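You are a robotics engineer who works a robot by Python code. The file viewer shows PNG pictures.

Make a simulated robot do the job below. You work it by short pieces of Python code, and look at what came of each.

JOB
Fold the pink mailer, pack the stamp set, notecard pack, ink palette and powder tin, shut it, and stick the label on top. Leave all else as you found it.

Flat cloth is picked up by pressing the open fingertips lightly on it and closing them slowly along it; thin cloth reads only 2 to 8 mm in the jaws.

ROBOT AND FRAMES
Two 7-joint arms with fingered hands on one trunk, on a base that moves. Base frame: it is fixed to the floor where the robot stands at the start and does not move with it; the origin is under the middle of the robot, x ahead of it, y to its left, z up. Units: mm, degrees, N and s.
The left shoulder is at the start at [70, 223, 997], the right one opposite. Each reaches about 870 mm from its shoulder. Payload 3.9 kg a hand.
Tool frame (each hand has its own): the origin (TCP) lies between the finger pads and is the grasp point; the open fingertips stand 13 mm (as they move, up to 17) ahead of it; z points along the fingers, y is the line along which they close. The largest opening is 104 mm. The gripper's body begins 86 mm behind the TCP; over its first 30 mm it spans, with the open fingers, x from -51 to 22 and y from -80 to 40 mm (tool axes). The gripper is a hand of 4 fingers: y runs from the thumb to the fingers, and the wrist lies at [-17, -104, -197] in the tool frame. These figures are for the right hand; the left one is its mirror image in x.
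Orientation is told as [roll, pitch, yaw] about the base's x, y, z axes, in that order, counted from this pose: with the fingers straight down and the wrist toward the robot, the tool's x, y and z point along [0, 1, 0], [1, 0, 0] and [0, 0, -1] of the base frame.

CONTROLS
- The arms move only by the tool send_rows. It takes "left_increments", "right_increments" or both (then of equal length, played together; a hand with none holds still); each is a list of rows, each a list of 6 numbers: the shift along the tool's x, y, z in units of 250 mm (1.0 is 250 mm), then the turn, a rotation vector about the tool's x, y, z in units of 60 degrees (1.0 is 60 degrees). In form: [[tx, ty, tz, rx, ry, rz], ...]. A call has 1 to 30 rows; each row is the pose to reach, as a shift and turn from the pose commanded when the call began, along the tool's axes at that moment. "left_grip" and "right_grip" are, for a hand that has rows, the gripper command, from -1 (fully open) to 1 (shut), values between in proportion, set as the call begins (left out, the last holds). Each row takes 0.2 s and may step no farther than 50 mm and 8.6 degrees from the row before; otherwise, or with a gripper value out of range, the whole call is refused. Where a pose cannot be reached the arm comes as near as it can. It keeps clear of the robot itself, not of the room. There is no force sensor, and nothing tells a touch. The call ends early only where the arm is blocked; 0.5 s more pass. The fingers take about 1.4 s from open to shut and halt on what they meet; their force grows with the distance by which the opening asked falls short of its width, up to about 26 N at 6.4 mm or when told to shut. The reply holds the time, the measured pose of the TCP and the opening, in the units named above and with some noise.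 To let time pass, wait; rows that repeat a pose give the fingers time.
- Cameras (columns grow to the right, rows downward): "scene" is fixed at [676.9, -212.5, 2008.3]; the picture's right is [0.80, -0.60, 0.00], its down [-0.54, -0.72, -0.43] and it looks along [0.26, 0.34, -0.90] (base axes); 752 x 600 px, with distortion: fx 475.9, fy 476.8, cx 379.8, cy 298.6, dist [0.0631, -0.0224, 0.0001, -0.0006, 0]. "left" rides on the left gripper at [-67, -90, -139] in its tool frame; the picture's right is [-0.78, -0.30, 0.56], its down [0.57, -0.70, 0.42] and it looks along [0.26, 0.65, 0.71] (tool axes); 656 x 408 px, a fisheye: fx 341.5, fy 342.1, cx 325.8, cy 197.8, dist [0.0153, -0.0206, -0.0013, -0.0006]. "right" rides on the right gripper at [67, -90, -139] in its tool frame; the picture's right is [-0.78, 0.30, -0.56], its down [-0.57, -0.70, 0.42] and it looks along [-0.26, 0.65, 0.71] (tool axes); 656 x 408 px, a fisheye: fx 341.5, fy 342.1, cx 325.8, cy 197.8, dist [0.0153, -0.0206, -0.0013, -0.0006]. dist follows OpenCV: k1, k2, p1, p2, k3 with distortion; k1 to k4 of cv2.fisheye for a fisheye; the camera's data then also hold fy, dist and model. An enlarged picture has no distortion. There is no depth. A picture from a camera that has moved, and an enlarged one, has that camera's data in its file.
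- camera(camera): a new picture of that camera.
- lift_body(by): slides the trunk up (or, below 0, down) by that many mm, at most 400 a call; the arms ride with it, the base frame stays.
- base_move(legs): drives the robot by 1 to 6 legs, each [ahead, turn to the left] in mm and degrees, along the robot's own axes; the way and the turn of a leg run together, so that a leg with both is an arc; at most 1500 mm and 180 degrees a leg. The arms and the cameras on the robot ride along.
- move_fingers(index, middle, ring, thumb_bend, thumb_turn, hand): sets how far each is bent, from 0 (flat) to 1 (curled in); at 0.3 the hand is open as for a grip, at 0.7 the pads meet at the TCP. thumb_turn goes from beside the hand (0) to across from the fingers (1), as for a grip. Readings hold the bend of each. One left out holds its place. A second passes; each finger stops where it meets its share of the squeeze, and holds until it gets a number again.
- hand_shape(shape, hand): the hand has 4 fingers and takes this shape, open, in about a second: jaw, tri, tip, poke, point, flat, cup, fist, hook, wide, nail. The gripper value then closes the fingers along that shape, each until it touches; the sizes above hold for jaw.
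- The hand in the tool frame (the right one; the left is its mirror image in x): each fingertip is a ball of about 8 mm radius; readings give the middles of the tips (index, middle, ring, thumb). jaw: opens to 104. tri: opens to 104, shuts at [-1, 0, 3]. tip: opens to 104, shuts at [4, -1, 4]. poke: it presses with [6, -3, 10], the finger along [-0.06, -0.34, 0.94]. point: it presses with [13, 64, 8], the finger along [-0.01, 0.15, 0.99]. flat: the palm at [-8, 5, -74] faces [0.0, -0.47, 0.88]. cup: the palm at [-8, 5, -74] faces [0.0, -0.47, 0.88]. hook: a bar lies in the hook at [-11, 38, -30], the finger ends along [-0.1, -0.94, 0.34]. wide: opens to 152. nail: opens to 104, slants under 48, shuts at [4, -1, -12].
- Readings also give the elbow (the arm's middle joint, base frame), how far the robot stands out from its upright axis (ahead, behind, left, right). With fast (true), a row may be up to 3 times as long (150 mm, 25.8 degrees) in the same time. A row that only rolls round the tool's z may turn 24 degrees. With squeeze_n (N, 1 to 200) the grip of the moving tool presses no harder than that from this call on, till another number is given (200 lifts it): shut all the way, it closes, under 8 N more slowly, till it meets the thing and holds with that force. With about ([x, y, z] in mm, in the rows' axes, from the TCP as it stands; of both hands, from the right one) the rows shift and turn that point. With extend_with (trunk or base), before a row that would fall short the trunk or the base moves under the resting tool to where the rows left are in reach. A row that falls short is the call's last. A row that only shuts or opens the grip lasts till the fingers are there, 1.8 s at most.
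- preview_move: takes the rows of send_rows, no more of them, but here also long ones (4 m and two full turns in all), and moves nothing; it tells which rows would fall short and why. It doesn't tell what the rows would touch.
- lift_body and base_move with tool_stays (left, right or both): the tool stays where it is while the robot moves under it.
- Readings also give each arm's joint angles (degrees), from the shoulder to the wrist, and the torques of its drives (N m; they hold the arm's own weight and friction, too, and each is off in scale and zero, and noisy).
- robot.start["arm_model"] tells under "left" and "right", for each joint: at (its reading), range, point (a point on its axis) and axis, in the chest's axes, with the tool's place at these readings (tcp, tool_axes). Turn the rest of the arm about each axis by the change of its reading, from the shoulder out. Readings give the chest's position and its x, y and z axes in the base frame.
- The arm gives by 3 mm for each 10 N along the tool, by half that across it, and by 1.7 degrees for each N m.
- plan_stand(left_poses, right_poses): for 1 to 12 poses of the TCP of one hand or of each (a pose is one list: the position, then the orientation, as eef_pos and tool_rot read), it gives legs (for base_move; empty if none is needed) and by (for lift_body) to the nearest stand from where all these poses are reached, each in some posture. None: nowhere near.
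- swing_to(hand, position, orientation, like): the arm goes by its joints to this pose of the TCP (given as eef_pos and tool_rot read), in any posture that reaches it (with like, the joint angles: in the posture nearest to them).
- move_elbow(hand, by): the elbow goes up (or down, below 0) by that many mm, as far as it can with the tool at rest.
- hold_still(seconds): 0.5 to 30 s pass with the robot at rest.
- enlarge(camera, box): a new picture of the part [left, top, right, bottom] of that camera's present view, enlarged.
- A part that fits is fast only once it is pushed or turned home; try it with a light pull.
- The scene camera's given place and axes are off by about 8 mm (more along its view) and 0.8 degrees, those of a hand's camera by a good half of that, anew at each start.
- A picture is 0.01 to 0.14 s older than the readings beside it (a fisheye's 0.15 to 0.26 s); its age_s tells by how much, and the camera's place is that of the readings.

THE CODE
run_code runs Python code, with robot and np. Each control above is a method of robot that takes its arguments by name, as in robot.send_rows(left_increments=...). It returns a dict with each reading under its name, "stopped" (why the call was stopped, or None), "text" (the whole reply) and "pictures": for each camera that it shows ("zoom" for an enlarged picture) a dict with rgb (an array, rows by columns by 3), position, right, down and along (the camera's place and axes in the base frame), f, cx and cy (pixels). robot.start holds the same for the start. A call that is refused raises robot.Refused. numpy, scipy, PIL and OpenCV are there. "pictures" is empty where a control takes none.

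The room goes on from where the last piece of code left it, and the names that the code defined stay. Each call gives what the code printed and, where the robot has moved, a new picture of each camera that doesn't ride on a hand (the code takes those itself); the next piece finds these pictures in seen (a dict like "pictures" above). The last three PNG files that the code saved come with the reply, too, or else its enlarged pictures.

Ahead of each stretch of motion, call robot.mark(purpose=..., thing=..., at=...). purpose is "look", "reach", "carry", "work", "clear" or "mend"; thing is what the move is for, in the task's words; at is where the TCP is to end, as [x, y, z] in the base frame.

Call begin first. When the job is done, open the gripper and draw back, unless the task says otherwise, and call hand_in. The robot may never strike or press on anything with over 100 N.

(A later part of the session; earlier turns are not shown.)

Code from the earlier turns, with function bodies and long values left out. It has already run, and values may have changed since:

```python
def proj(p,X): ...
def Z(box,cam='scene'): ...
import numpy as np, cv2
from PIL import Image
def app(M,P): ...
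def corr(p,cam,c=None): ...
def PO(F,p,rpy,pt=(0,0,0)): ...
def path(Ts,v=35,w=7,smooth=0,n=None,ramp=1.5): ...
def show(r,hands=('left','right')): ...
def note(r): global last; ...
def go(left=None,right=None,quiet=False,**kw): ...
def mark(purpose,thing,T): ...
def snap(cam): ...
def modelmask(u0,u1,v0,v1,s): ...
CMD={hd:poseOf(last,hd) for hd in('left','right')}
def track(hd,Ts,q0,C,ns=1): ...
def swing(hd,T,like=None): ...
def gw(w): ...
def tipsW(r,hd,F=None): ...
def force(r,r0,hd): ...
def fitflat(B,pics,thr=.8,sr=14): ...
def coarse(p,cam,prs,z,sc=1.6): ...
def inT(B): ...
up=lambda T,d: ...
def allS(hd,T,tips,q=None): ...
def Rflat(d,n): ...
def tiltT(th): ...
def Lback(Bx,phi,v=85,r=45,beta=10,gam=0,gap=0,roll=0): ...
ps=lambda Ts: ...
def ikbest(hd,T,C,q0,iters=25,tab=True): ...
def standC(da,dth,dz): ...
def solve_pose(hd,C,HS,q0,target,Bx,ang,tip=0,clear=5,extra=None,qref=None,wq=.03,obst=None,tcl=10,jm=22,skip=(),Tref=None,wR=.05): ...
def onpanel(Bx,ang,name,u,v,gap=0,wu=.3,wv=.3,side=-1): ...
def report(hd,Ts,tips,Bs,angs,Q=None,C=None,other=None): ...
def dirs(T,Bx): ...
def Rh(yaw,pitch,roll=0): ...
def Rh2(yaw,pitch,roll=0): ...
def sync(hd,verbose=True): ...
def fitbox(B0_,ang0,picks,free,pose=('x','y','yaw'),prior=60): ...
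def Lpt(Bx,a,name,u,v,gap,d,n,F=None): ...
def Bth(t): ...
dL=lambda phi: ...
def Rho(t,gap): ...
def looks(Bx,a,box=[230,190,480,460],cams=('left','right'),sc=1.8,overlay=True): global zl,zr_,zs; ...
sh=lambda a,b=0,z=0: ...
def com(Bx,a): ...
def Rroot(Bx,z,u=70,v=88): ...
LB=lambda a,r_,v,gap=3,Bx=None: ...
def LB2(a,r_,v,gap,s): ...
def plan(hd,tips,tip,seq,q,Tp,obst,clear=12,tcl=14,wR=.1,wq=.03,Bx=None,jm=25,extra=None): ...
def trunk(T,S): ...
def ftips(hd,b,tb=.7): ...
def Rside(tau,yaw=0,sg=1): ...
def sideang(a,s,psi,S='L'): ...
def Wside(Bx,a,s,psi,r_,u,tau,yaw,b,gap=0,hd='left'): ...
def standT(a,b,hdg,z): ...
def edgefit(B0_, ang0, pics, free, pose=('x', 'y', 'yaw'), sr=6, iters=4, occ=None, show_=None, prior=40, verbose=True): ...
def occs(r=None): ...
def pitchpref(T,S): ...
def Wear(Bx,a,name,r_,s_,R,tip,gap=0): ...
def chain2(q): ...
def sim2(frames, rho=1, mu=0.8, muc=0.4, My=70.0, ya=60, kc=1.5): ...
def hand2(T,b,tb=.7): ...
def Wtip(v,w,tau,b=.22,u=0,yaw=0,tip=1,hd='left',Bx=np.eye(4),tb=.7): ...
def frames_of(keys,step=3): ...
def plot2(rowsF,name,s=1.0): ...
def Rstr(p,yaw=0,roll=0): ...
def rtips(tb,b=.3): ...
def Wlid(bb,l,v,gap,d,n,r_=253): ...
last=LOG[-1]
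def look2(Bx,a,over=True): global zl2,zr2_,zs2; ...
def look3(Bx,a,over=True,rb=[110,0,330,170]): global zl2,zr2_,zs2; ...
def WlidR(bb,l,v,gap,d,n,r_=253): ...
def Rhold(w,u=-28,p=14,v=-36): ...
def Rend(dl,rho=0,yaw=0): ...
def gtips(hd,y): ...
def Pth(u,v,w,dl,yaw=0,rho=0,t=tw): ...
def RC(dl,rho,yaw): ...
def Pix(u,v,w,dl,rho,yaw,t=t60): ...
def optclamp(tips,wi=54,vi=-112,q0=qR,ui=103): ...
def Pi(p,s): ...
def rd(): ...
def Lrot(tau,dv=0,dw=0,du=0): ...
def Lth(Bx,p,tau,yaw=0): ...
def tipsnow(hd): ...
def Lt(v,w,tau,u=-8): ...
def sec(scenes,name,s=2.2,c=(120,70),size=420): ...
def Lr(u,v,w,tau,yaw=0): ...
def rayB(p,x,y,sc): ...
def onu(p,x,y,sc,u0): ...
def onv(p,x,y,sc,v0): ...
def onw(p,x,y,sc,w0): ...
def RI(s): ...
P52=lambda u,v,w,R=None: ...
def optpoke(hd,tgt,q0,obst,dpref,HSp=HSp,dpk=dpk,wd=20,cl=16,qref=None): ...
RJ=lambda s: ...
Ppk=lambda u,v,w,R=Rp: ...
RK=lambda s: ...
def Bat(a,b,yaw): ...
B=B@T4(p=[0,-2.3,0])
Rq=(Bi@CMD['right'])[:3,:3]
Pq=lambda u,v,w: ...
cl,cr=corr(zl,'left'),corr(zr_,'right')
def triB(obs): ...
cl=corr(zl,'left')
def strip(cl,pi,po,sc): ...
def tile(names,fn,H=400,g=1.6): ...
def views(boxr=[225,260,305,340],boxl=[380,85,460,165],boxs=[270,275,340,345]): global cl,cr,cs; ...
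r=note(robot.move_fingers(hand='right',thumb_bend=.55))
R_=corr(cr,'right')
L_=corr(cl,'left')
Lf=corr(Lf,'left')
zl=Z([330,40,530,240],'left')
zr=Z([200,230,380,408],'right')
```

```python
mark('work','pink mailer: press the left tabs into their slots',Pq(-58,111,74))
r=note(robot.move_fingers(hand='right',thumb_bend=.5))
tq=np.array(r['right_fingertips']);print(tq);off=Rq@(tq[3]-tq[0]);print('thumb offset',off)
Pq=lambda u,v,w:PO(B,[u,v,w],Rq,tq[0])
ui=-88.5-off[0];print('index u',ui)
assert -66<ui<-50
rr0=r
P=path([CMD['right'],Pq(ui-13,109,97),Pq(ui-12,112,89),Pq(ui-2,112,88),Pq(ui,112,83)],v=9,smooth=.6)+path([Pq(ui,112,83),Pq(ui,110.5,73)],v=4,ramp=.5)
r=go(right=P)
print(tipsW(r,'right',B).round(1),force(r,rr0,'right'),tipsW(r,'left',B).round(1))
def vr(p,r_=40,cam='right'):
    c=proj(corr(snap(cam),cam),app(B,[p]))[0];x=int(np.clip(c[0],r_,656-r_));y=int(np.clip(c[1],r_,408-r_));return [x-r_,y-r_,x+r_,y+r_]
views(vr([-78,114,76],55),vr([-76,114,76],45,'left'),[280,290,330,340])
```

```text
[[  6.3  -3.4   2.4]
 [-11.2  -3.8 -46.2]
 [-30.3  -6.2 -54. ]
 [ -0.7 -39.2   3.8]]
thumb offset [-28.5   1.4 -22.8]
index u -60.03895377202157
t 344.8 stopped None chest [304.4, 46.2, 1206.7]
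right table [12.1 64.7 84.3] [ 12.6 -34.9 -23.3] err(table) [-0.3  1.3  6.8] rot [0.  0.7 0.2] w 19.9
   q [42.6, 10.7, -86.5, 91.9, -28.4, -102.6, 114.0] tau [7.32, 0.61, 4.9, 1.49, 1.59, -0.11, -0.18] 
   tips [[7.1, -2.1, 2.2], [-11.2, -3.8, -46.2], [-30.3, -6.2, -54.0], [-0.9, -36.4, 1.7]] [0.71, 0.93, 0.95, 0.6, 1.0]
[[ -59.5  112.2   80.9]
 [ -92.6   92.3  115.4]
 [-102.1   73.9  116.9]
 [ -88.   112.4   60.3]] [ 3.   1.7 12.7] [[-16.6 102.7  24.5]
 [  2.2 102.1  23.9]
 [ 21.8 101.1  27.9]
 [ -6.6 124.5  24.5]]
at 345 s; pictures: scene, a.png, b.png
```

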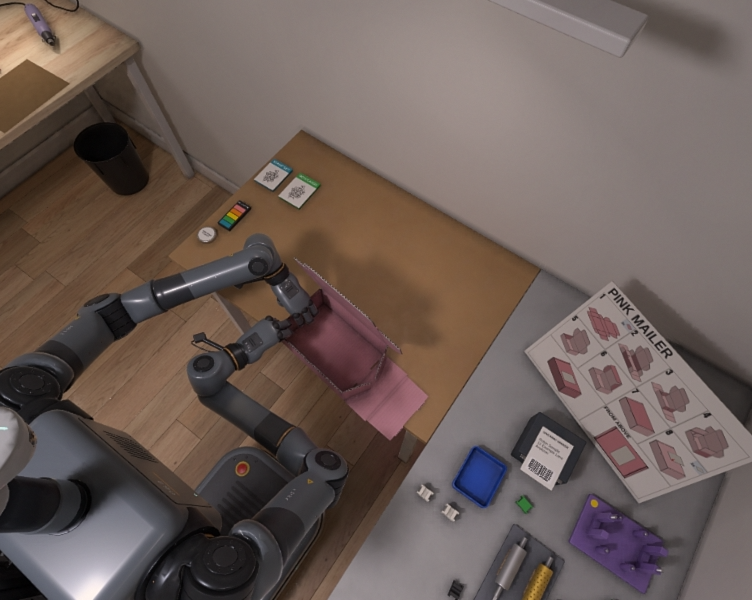

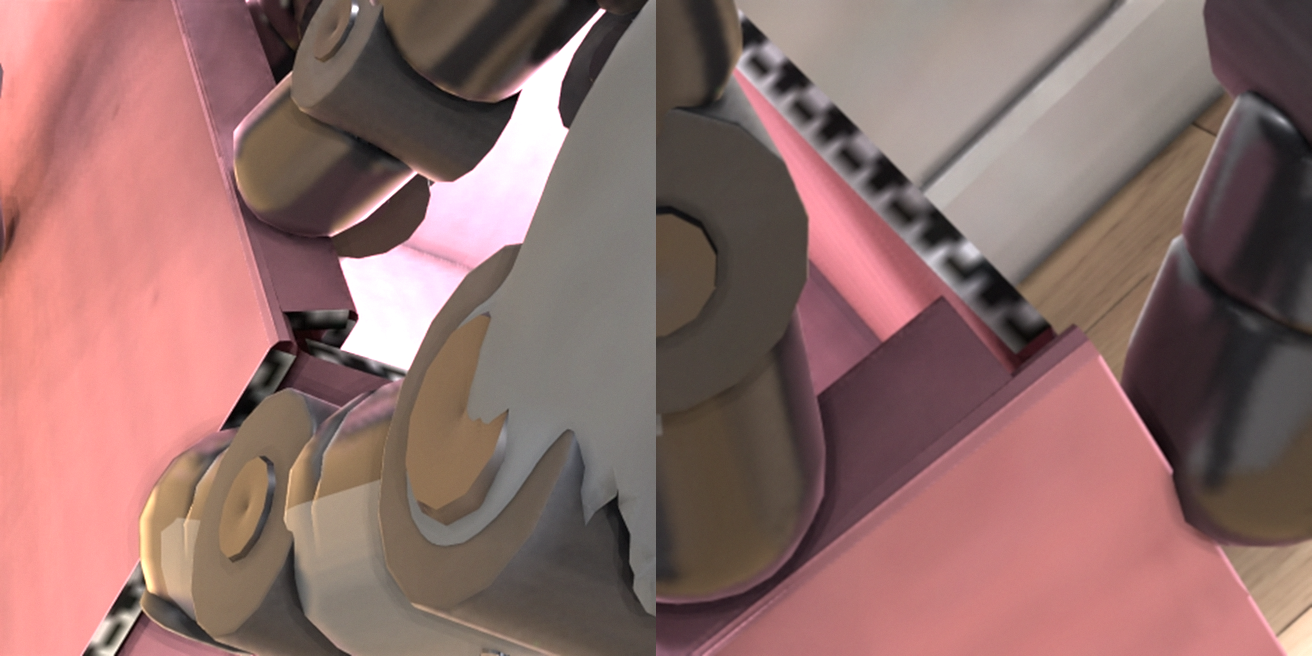

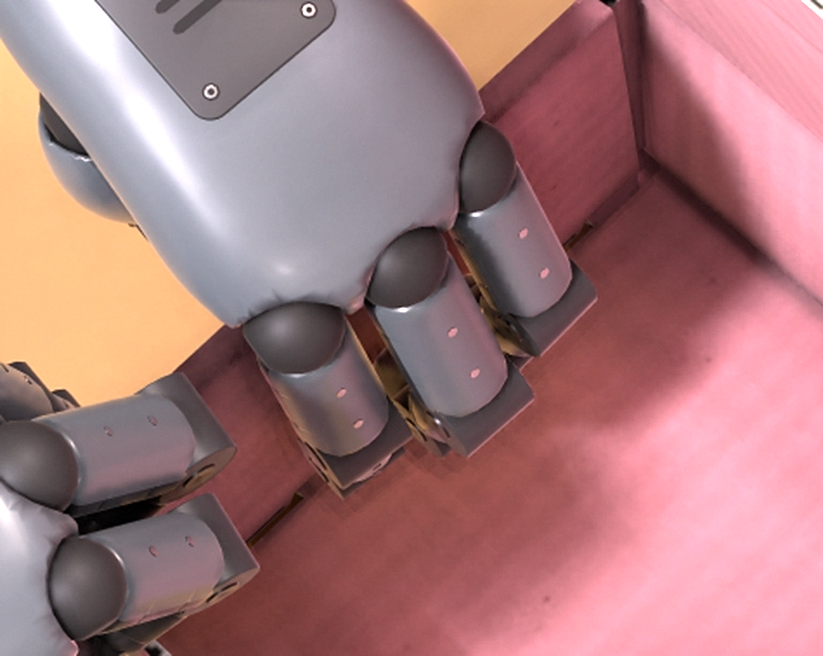

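```python
R_=corr(cr,'right');L_=corr(cl,'left')
strip(R_,(351,311),(285,312),1)
print(triB([rayB(R_,351,311,1),rayB(L_,941-656,296,1)]),triB([rayB(R_,285,312,1),rayB(L_,1011-656,373,1)]),triB([rayB(R_,273,344,1),rayB(L_,1085-656,337,1)]))
bx=vr([-77,113,75],18);print(bx)
zr=Z(bx,'right');zs=Z([293,318,311,336]);tile([zr,zs],'a.png',H=656,g=2)
```

```text
[-76.  111.5  75.7] [-76.  117.2  73.6] phi 20.3 len 6.1
(array([-76.8, 111.5,  76.8]), [0.8, 0.8]) (array([-77. , 117.3,  74.7]), [0.7, 0.7]) (array([-80.9, 118.6,  74.2]), [1.1, 1.1])
[305, 269, 341, 305]
at 345 s; pictures: a.png
```

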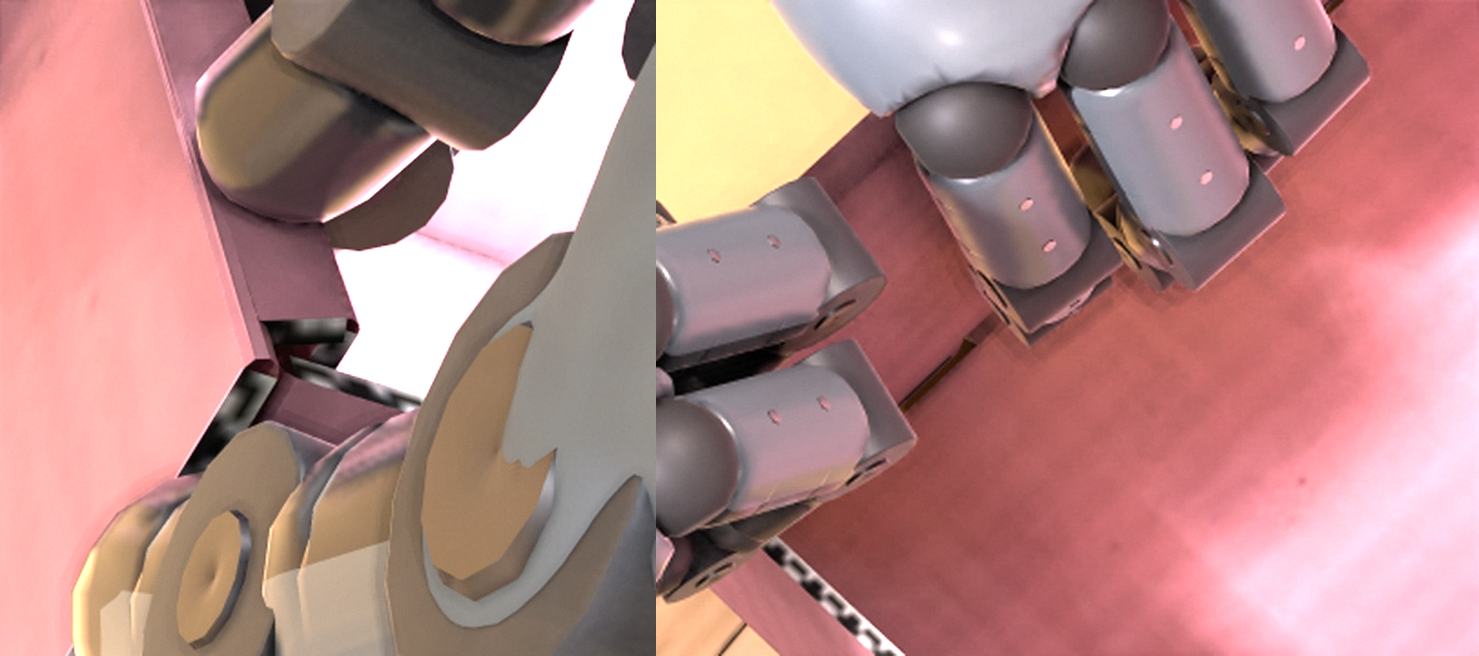

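```python
r=go(right=path([CMD['right'],Pq(ui,108.6,66.5)],v=3,ramp=.5))
print(tipsW(r,'right',B).round(1),force(r,rr0,'right'),tipsW(r,'left',B).round(1))
def tabview():
    global zr,zs
    zr=Z(vr([-77,113,75],18),'right');zs=Z([288,305,332,340]);
    a_=cv2.resize(zs['rgb'][230:480,150:400],None,fx=2.624,fy=2.624,interpolation=cv2.INTER_CUBIC)
    tile([zr,zs],'a.png',H=656,g=2)
tabview()
```

```text
t 346.0 stopped None chest [302.9, 46.3, 1207.1]
right table [ 9.5 64.5 82.8] [ 13.  -35.1 -23.4] err(table) [-2.7  2.9 11.8] rot [-0.2  1.   0.3] w 19.9
   q [42.2, 10.8, -86.7, 91.9, -28.9, -102.3, 114.4] tau [3.7, 3.71, 1.99, -0.39, 3.68, -0.07, -0.41] 
   tips [[6.8, 0.2, 3.3], [-11.2, -3.8, -46.2], [-30.3, -6.2, -54.0], [0.1, -34.4, 3.2]] [0.71, 0.93, 0.95, 0.55, 1.0]
[[ -59.6  110.9   79.8]
 [ -95.2   91.6  113.7]
 [-104.7   73.1  115. ]
 [ -87.8  112.4   58.8]] [ 4.1  3.2 22. ] [[-14.5 102.1  25.5]
 [  3.4 101.7  25.5]
 [ 22.9 100.8  29.6]
 [ -6.4 124.5  25.6]]
at 346 s; pictures: scene, a.png
```

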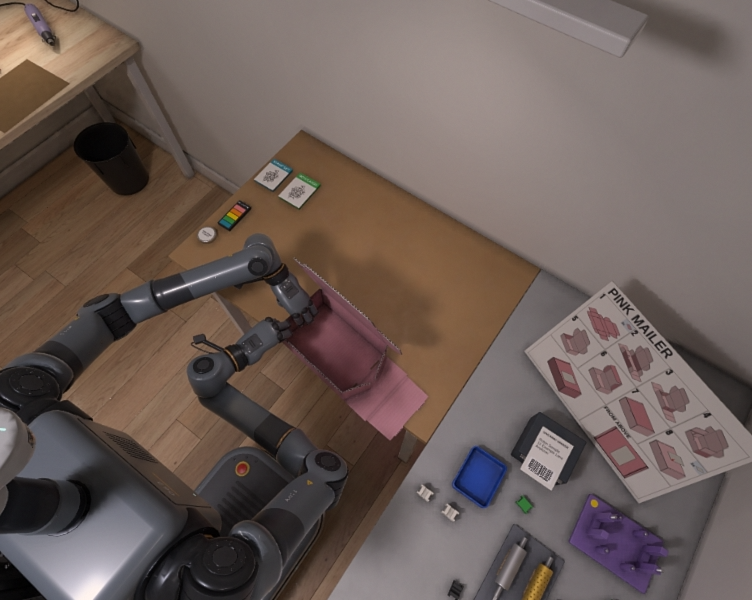

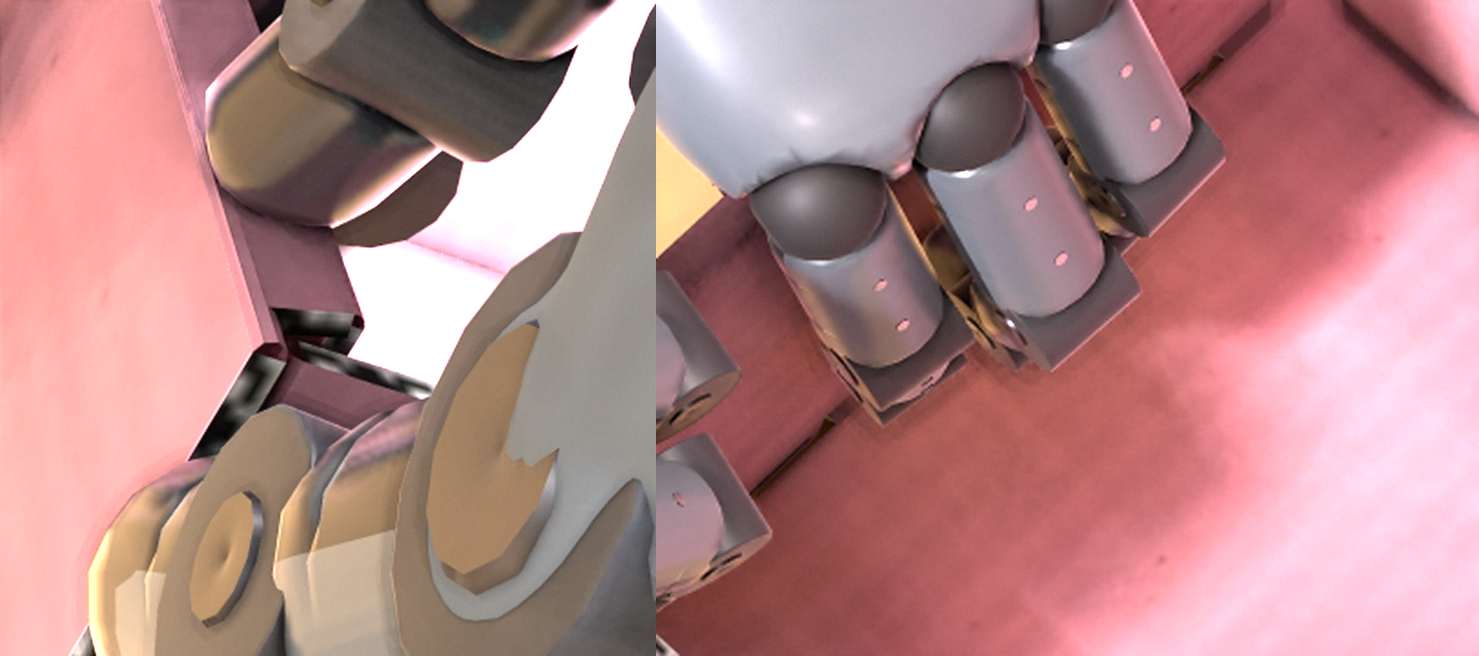

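```python
strip(corr(zr,'right'),(357,313),(272,309),1)
def crop(p_,x,y,r_=60,S=656,g=2.4):
    a_=p_['rgb'][max(0,y-r_):y+r_,max(0,x-r_):x+r_].astype(float)*g
    return dict(rgb=cv2.resize(np.clip(a_,0,255).astype(np.uint8),(S,S),interpolation=cv2.INTER_CUBIC))
k=599/656
# average several exposures to beat the grain
def Zavg(box,cam='scene',n=4):
    ps=[Z(box,cam) for i in range(n)];p_=dict(ps[-1]);p_['rgb']=np.mean([q_['rgb'] for q_ in ps],0).astype(np.uint8);return p_
zs=Zavg([288,305,332,340])
tile([crop(zs,int((800-656)*k),int(450*k)),crop(zs,int((1205-656)*k),int(65*k))],'a.png',H=656,g=1)
print(zs['f'])
```

```text
[-76.  111.4  76.4] [-76.  117.2  74.8] phi 16.2 len 6.1
7678.7
at 346 s; pictures: a.png
```

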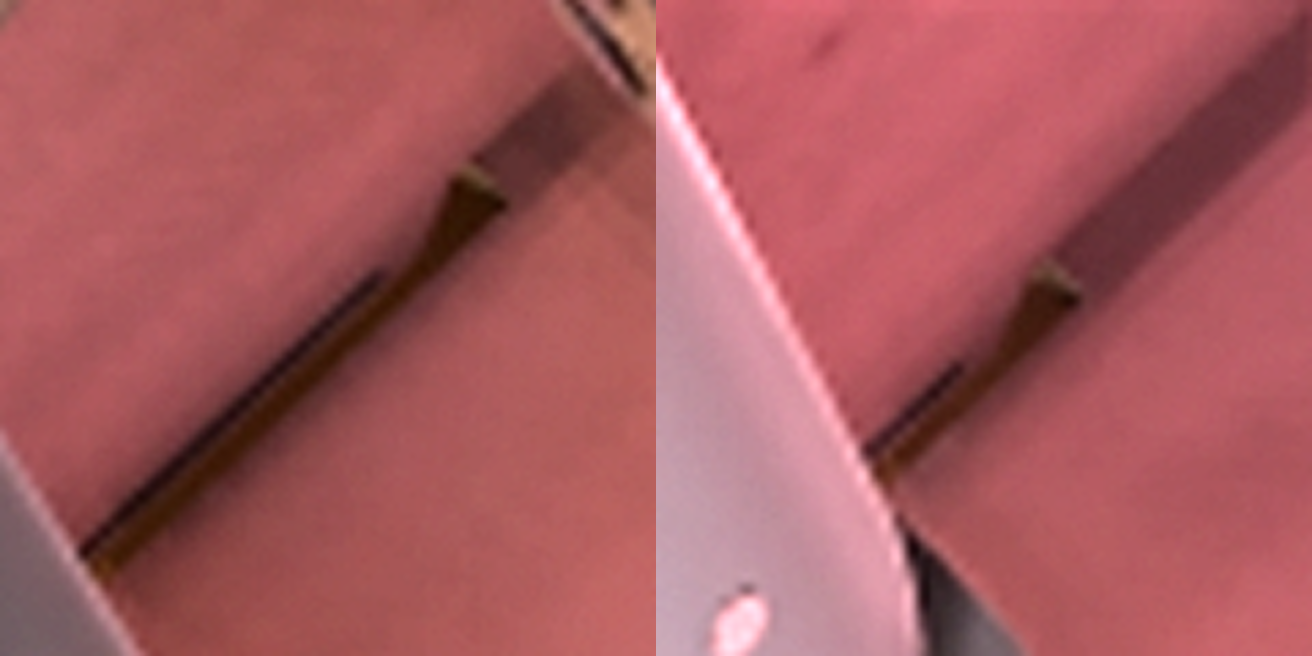

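```python
r=go(right=path([CMD['right'],Pq(ui,107.8,59)],v=3,ramp=.5))
print(tipsW(r,'right',B).round(1),force(r,rr0,'right'),tipsW(r,'left',B).round(1))
def tabview():
    global zr,zs
    zr=Z(vr([-77,113,75],18),'right');zs=Zavg([288,305,332,340],n=3)
    tile([zr,zs],'a.png',H=656,g=2)
    tile([crop(zs,int((800-656)*k),int(450*k)),crop(zs,int((1205-656)*k),int(65*k))],'b.png',H=656,g=1)
k=599/656
tabview()
```

```text
t 347.5 stopped None chest [302.0, 45.2, 1206.1]
right table [ 9.  64.6 81.2] [ 13.6 -35.5 -23.9] err(table) [-3.   3.8 17.7] rot [-0.7  1.3  0.6] w 21.7
   q [41.9, 10.9, -87.0, 91.5, -29.7, -102.0, 115.2] tau [-2.72, 6.29, -1.99, -2.02, 6.36, 0.21, -0.66] 
   tips [[6.8, 0.2, 3.3], [-11.2, -3.8, -46.2], [-30.3, -6.2, -54.0], [-0.1, -35.3, 3.8]] [0.71, 0.93, 0.95, 0.52, 1.0]
[[ -60.1  111.    78.3]
 [ -96.1   91.5  111.7]
 [-105.6   73.1  112.8]
 [ -88.5  112.8   56. ]] [ 7.4  4.3 33.6] [[-15.1 102.1  25.8]
 [  2.8 101.7  25.8]
 [ 22.4 100.8  29.9]
 [ -6.9 124.5  25.9]]
at 347 s; pictures: scene, a.png, b.png
```

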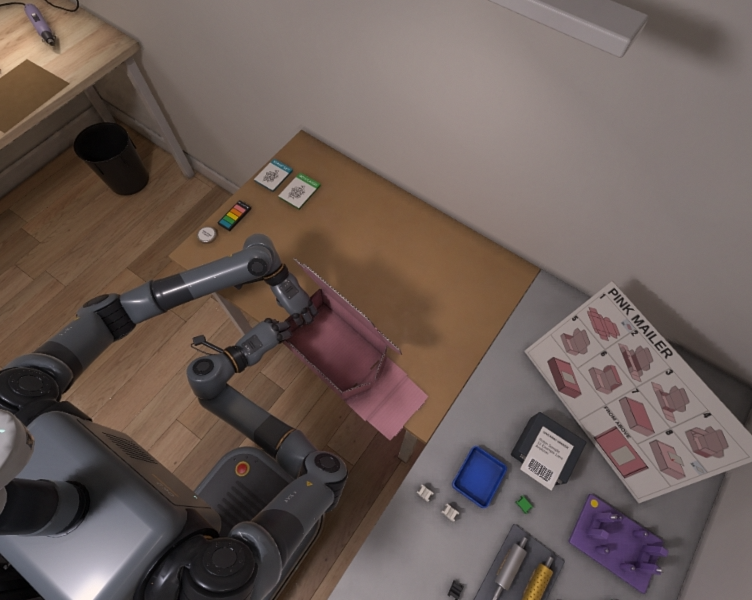

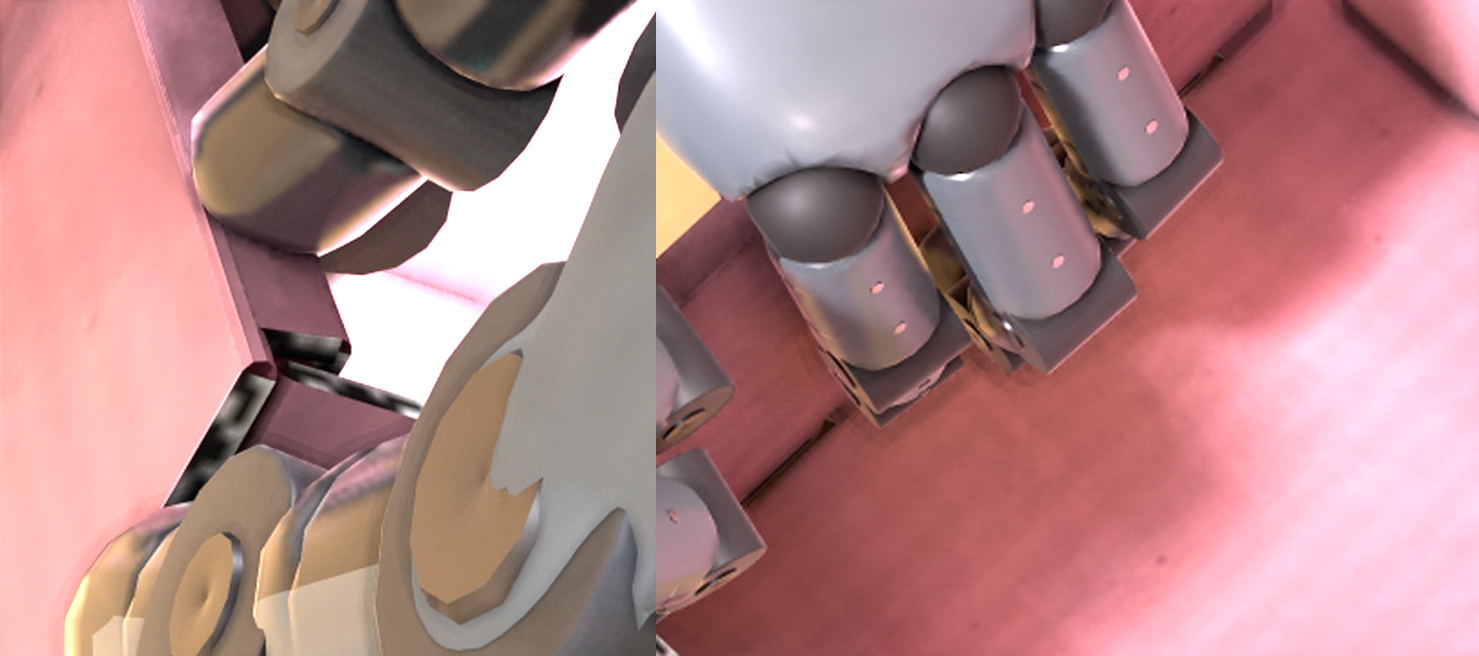

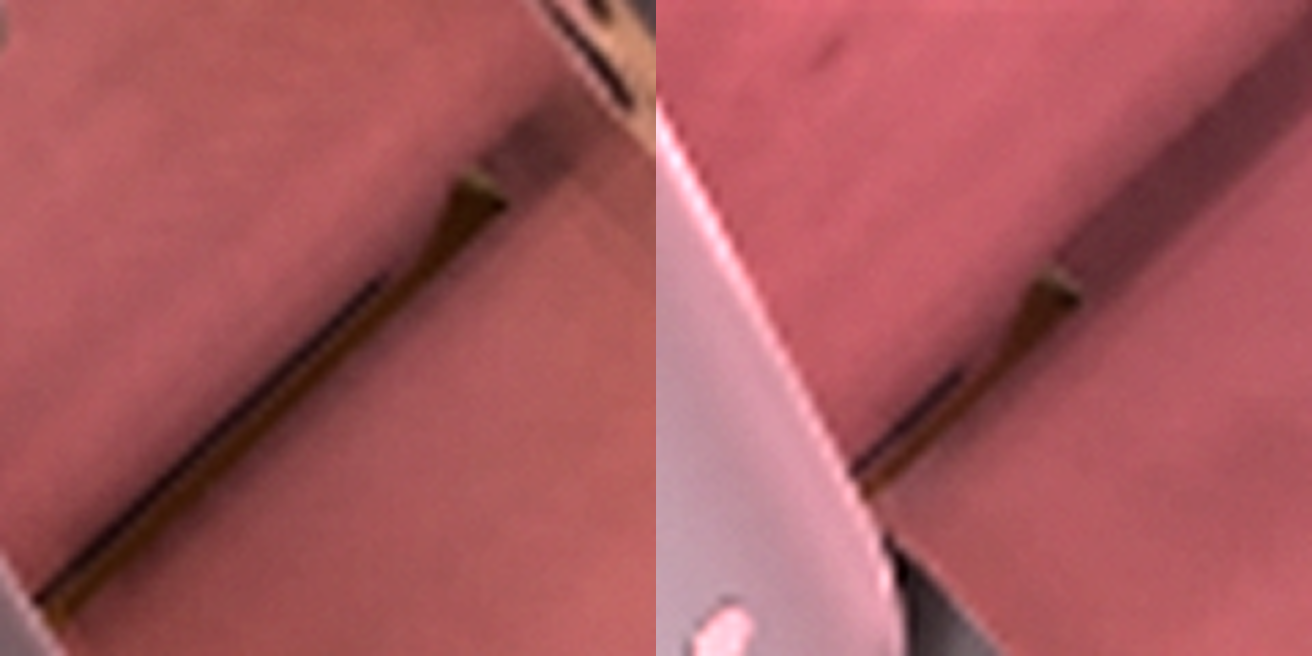

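```python
strip(corr(zr,'right'),(344,339),(261,328),1)
r=note(robot.move_fingers(hand='right',thumb_bend=.42));show(r,['right'])
print(tipsW(r,'right',B).round(1),force(r,rr0,'right'),tipsW(r,'left',B).round(1))
tabview()
```

```text
[-76.  111.1  73.9] [-76.  117.1  72.8] phi 10.4 len 6.1
t 348.4 stopped None chest [302.0, 45.1, 1206.0]
right table [10.4 65.2 83.4] [ 13.8 -35.6 -24. ] err(table) [-1.7  4.5 19.9] rot [-0.8  1.5  0.6] w 30.3
   q [41.9, 10.8, -86.9, 91.3, -29.7, -102.1, 115.2] tau [-3.21, 5.03, -2.78, -2.18, 6.68, 0.45, -0.66] 
   tips [[6.8, 0.2, 3.3], [-11.2, -3.8, -46.2], [-30.3, -6.2, -54.0], [-0.4, -45.0, 2.2]] [0.71, 0.93, 0.95, 0.46, 0.99]
[[ -58.8  111.8   80.5]
 [ -94.9   92.2  113.8]
 [-104.4   73.8  114.9]
 [ -95.7  115.5   53.7]] [ 8.5  3.3 35.1] [[-15.8 102.   27. ]
 [  2.8 101.6  25.9]
 [ 22.4 100.7  30. ]
 [ -7.  124.4  26. ]]
at 348 s; pictures: scene, a.png, b.png
```

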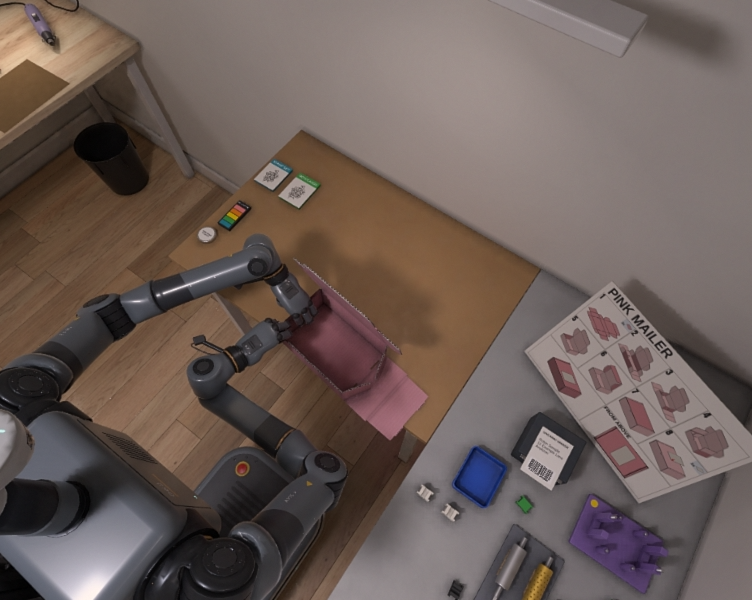

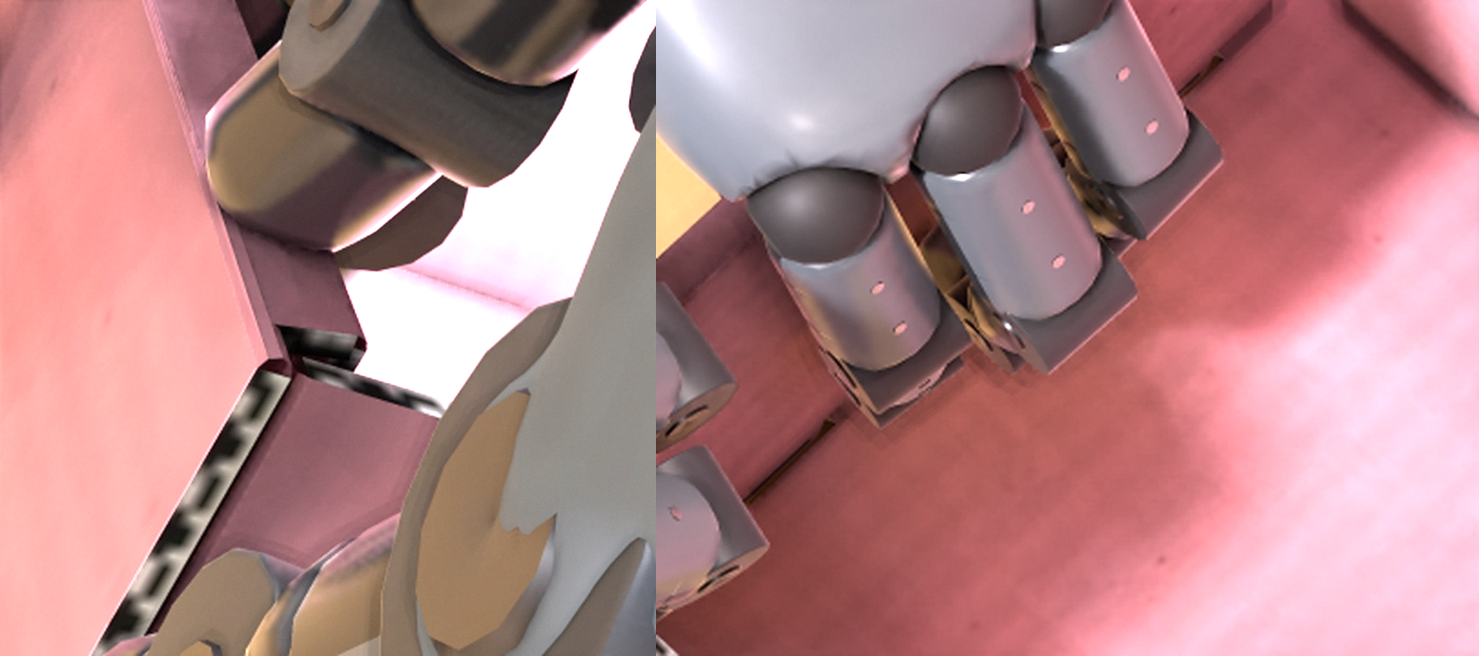

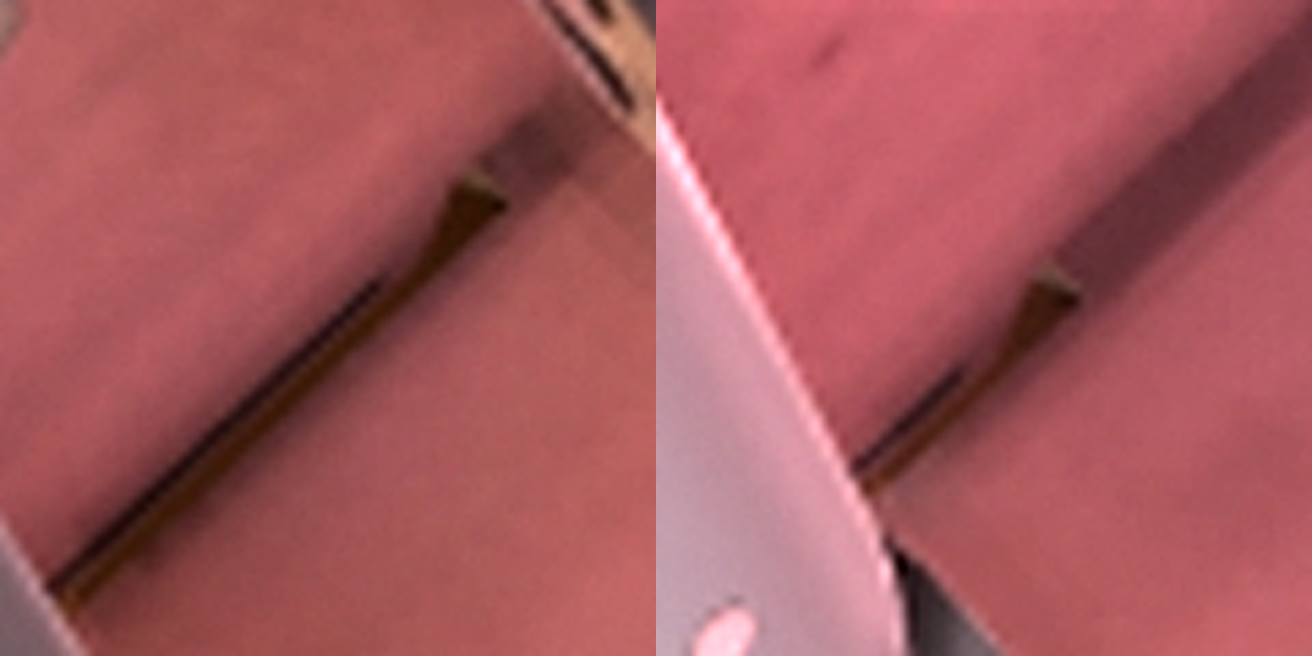

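```python
r=go(left=[CMD['left']]*3,left_grip=1,squeeze_n=3)
print(tipsW(r,'right',B).round(1),force(r,rr0,'right'),tipsW(r,'left',B).round(1))
tabview()
```

```text
t 349.5 stopped None chest [301.6, 44.9, 1206.1]
left table [64.5 67.7 31.1] [  0.1  -4.4 -99. ] err(table) [-2.  -0.6  1.9] rot [-0.4  0.1  0. ] w 8.5
   q [36.0, 35.6, -34.2, 86.2, 86.4, -78.8, -65.2] tau [14.8, 4.92, 7.03, 6.46, 0.27, -0.2, 0.15] 
   tips [[-8.0, 12.1, 3.7], [10.6, 11.7, 4.0], [31.0, 13.7, 0.0], [0.1, -10.8, 1.7]] [0.66, 0.67, 0.67, 0.67, 1.0]
[[ -58.9  111.8   80.5]
 [ -95.    92.3  113.7]
 [-104.6   73.9  114.8]
 [ -95.8  115.5   53.6]] [ 9.7  3.4 34.3] [[-17.  101.9  26.6]
 [  1.6 101.6  26.3]
 [ 21.9  99.2  30.5]
 [ -8.1 124.6  26.9]]
at 349 s; pictures: scene, a.png, b.png
```

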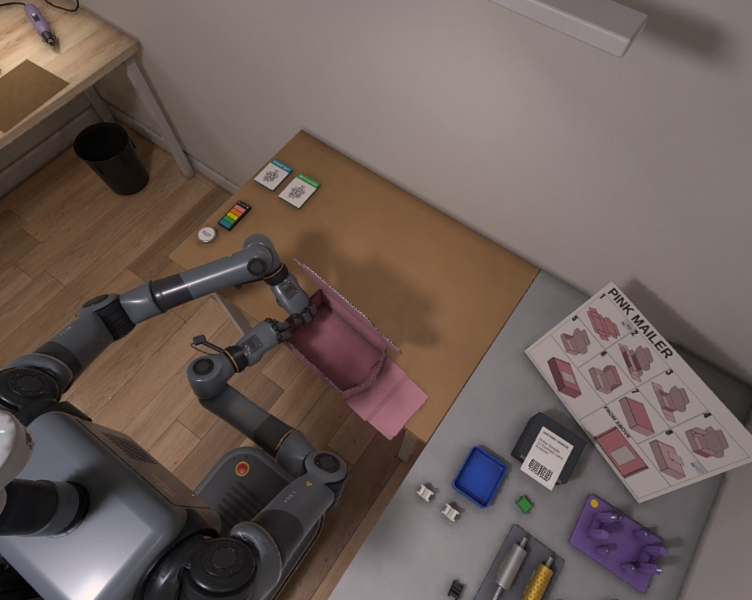

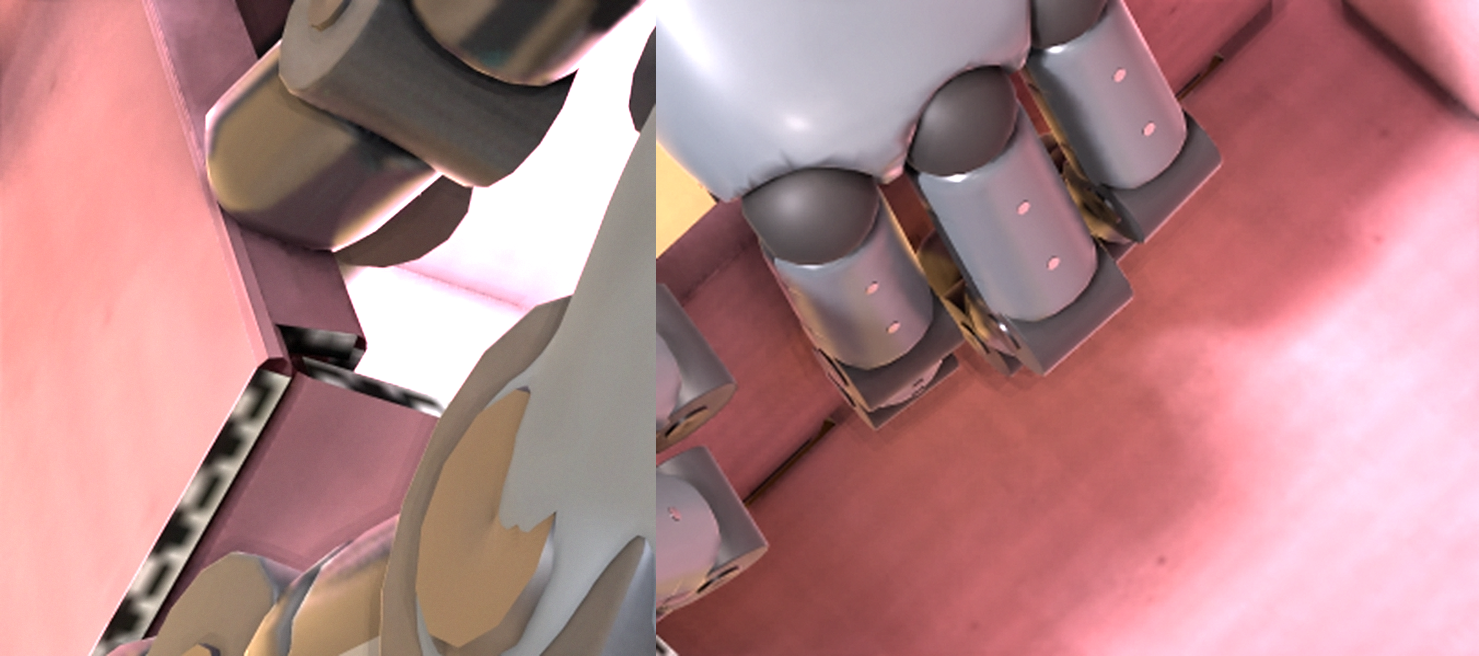

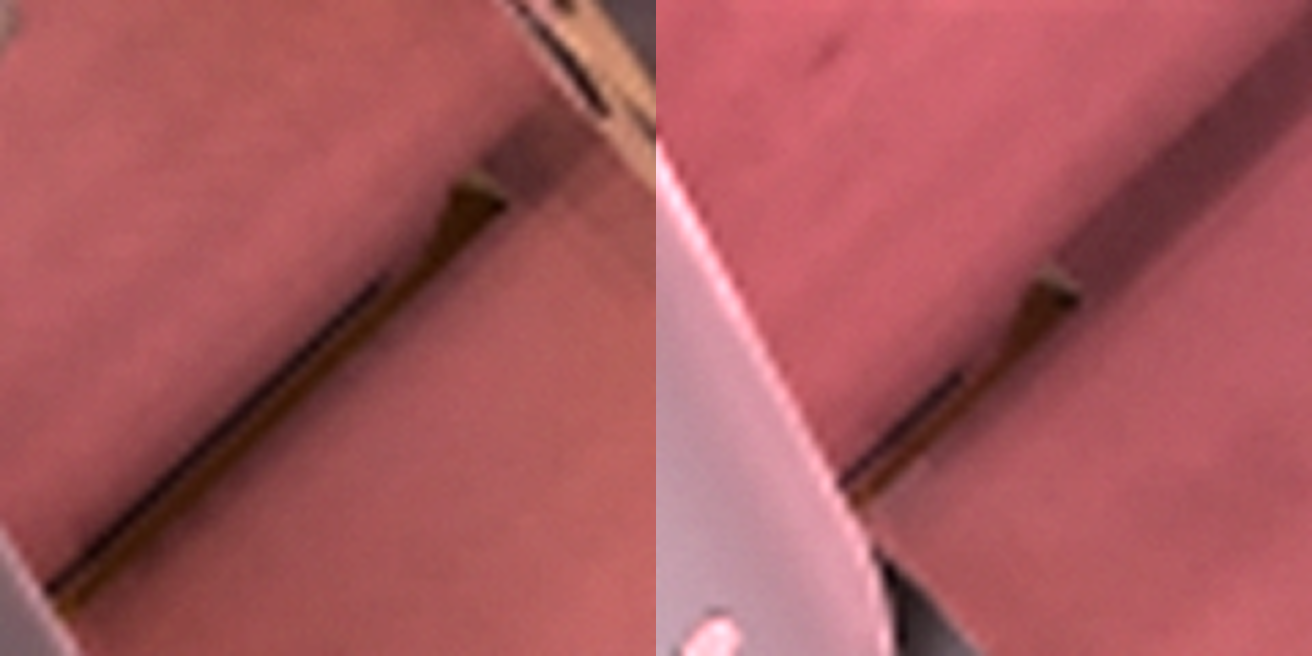

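```python
zb=Zavg([300,272,344,307],n=3)
zl=Z([100,260,260,408],'left')
tile([zb,zl],'a.png',H=656,g=1.8)
Image.fromarray(snap('left')['rgb']).resize((1312,816),Image.LANCZOS).save('b.png')
Image.fromarray(snap('right')['rgb']).resize((1312,816),Image.LANCZOS).save('c.png')
```

```text
at 349 s; pictures: a.png, b.png, c.png
```

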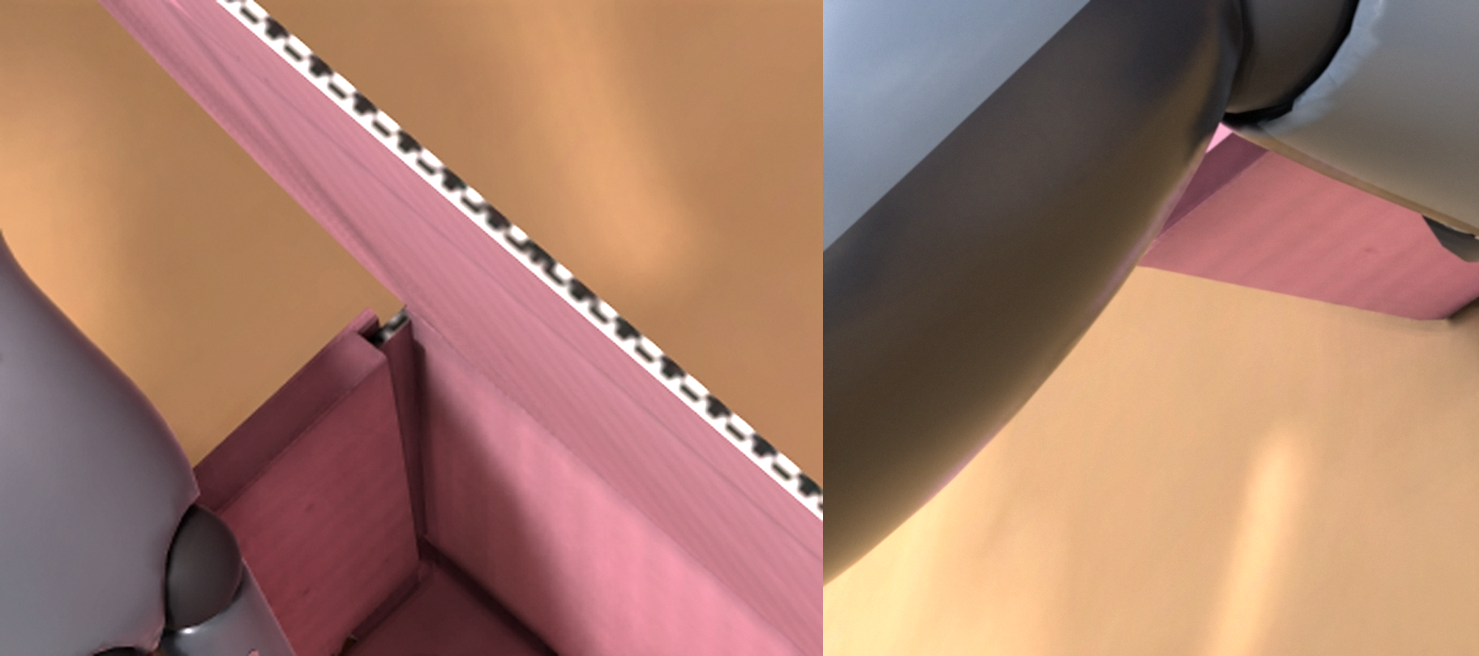

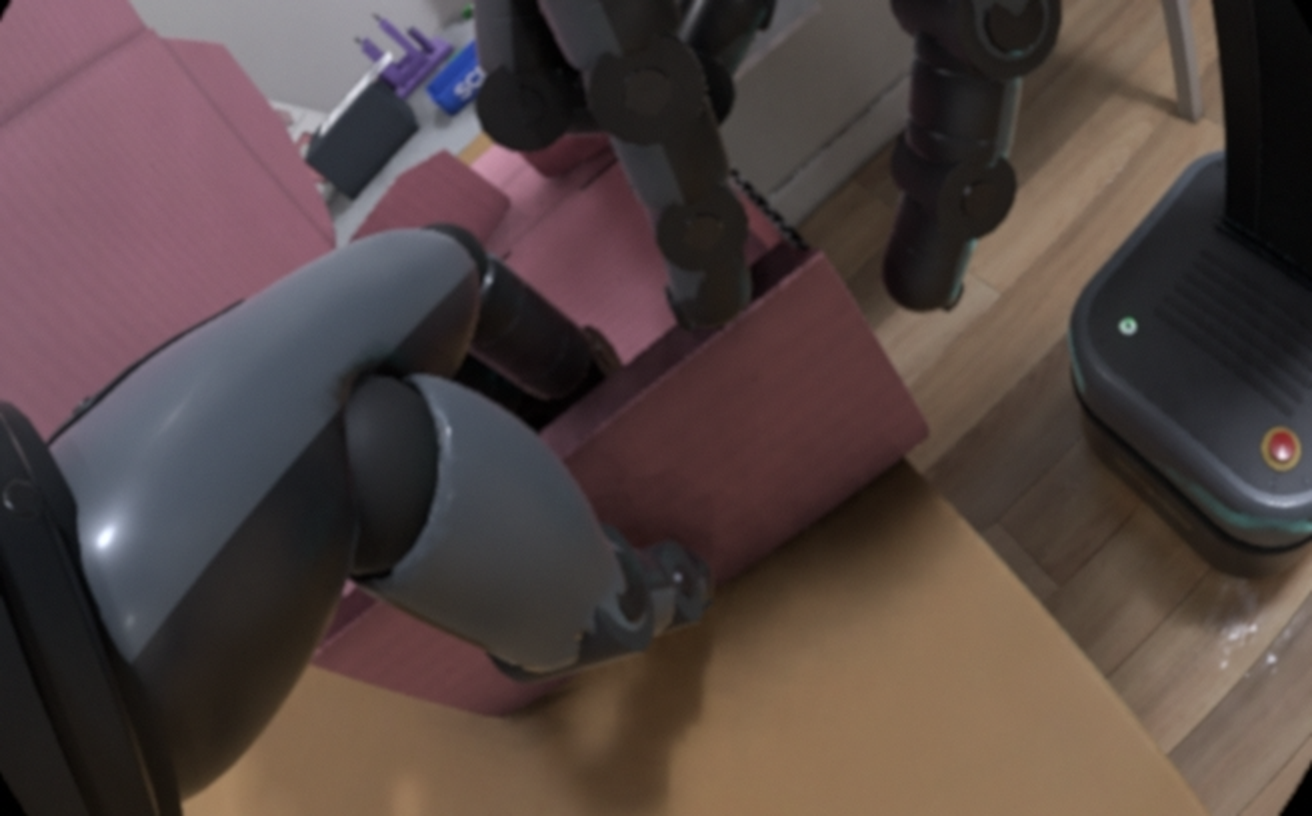

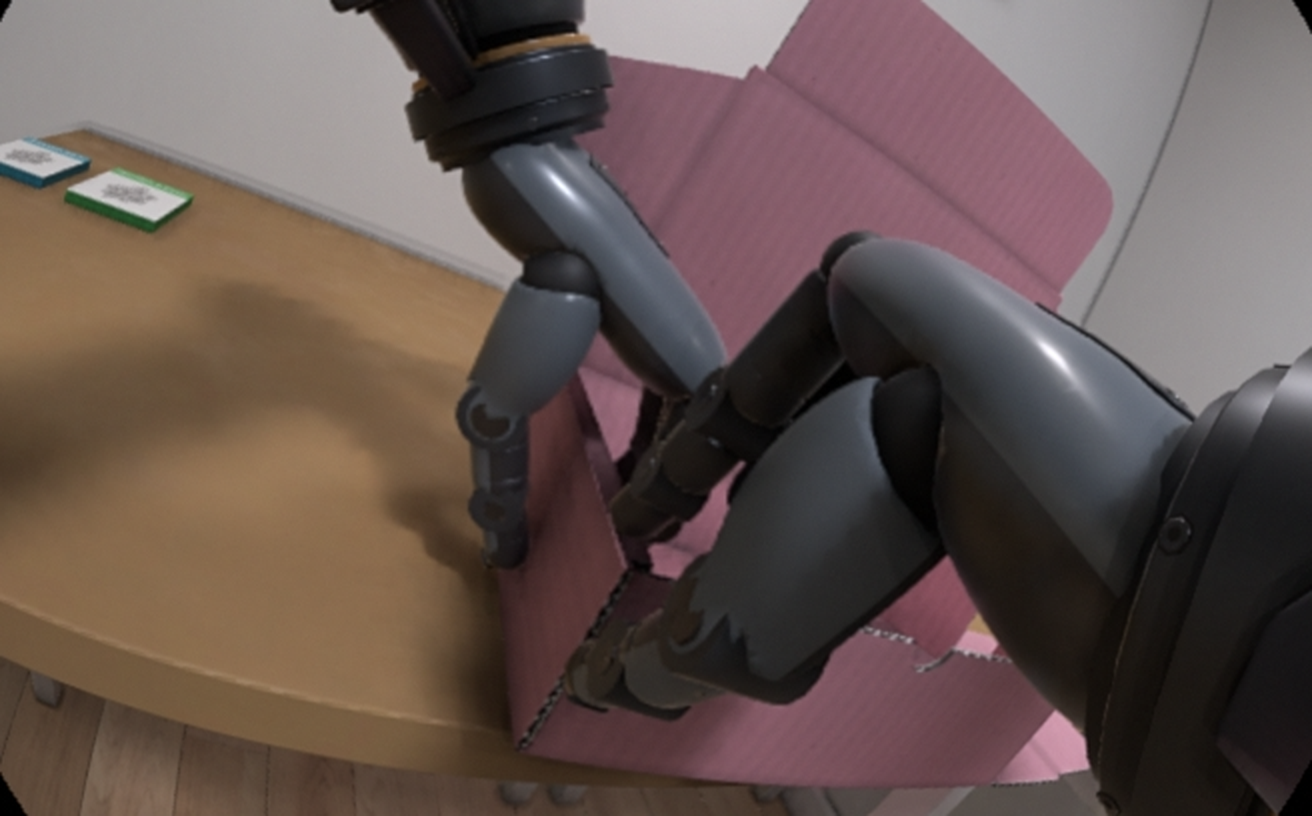

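```python
strip(corr(zr,'right'),(358,337),(275,325),1)
r=go(right=path([CMD['right'],Pq(ui,106.2,53.5)],v=3,ramp=.5))
print(tipsW(r,'right',B).round(1),force(r,rr0,'right'),tipsW(r,'left',B).round(1))
tabview()
```

```text
[-76.  110.5  74.4] [-76.  116.6  73.4] phi 9.5 len 6.1
t 350.3 stopped None chest [300.8, 44.3, 1206.7]
right table [ 8.6 64.9 81.2] [ 14.2 -35.9 -24. ] err(table) [-3.3  5.7 23.2] rot [-1.1  1.9  0.6] w 31.7
   q [41.7, 10.8, -87.1, 91.1, -30.2, -101.9, 115.7] tau [-7.2, 5.42, -5.82, -2.87, 8.04, 0.41, -0.77] 
   tips [[7.3, 0.5, 3.2], [-11.2, -3.8, -46.2], [-30.3, -6.2, -54.0], [-0.4, -45.0, 2.2]] [0.7, 0.93, 0.95, 0.45, 0.99]
[[ -60.3  111.6   78.7]
 [ -96.8   91.4  111.3]
 [-106.3   72.9  112.2]
 [ -97.3  114.9   51.3]] [13.4  4.6 40.6] [[-18.7 100.6  27.2]
 [ -0.1 100.3  26.9]
 [ 20.9  97.1  31.4]
 [-10.  122.7  26.7]]
at 350 s; pictures: scene, a.png, b.png
```

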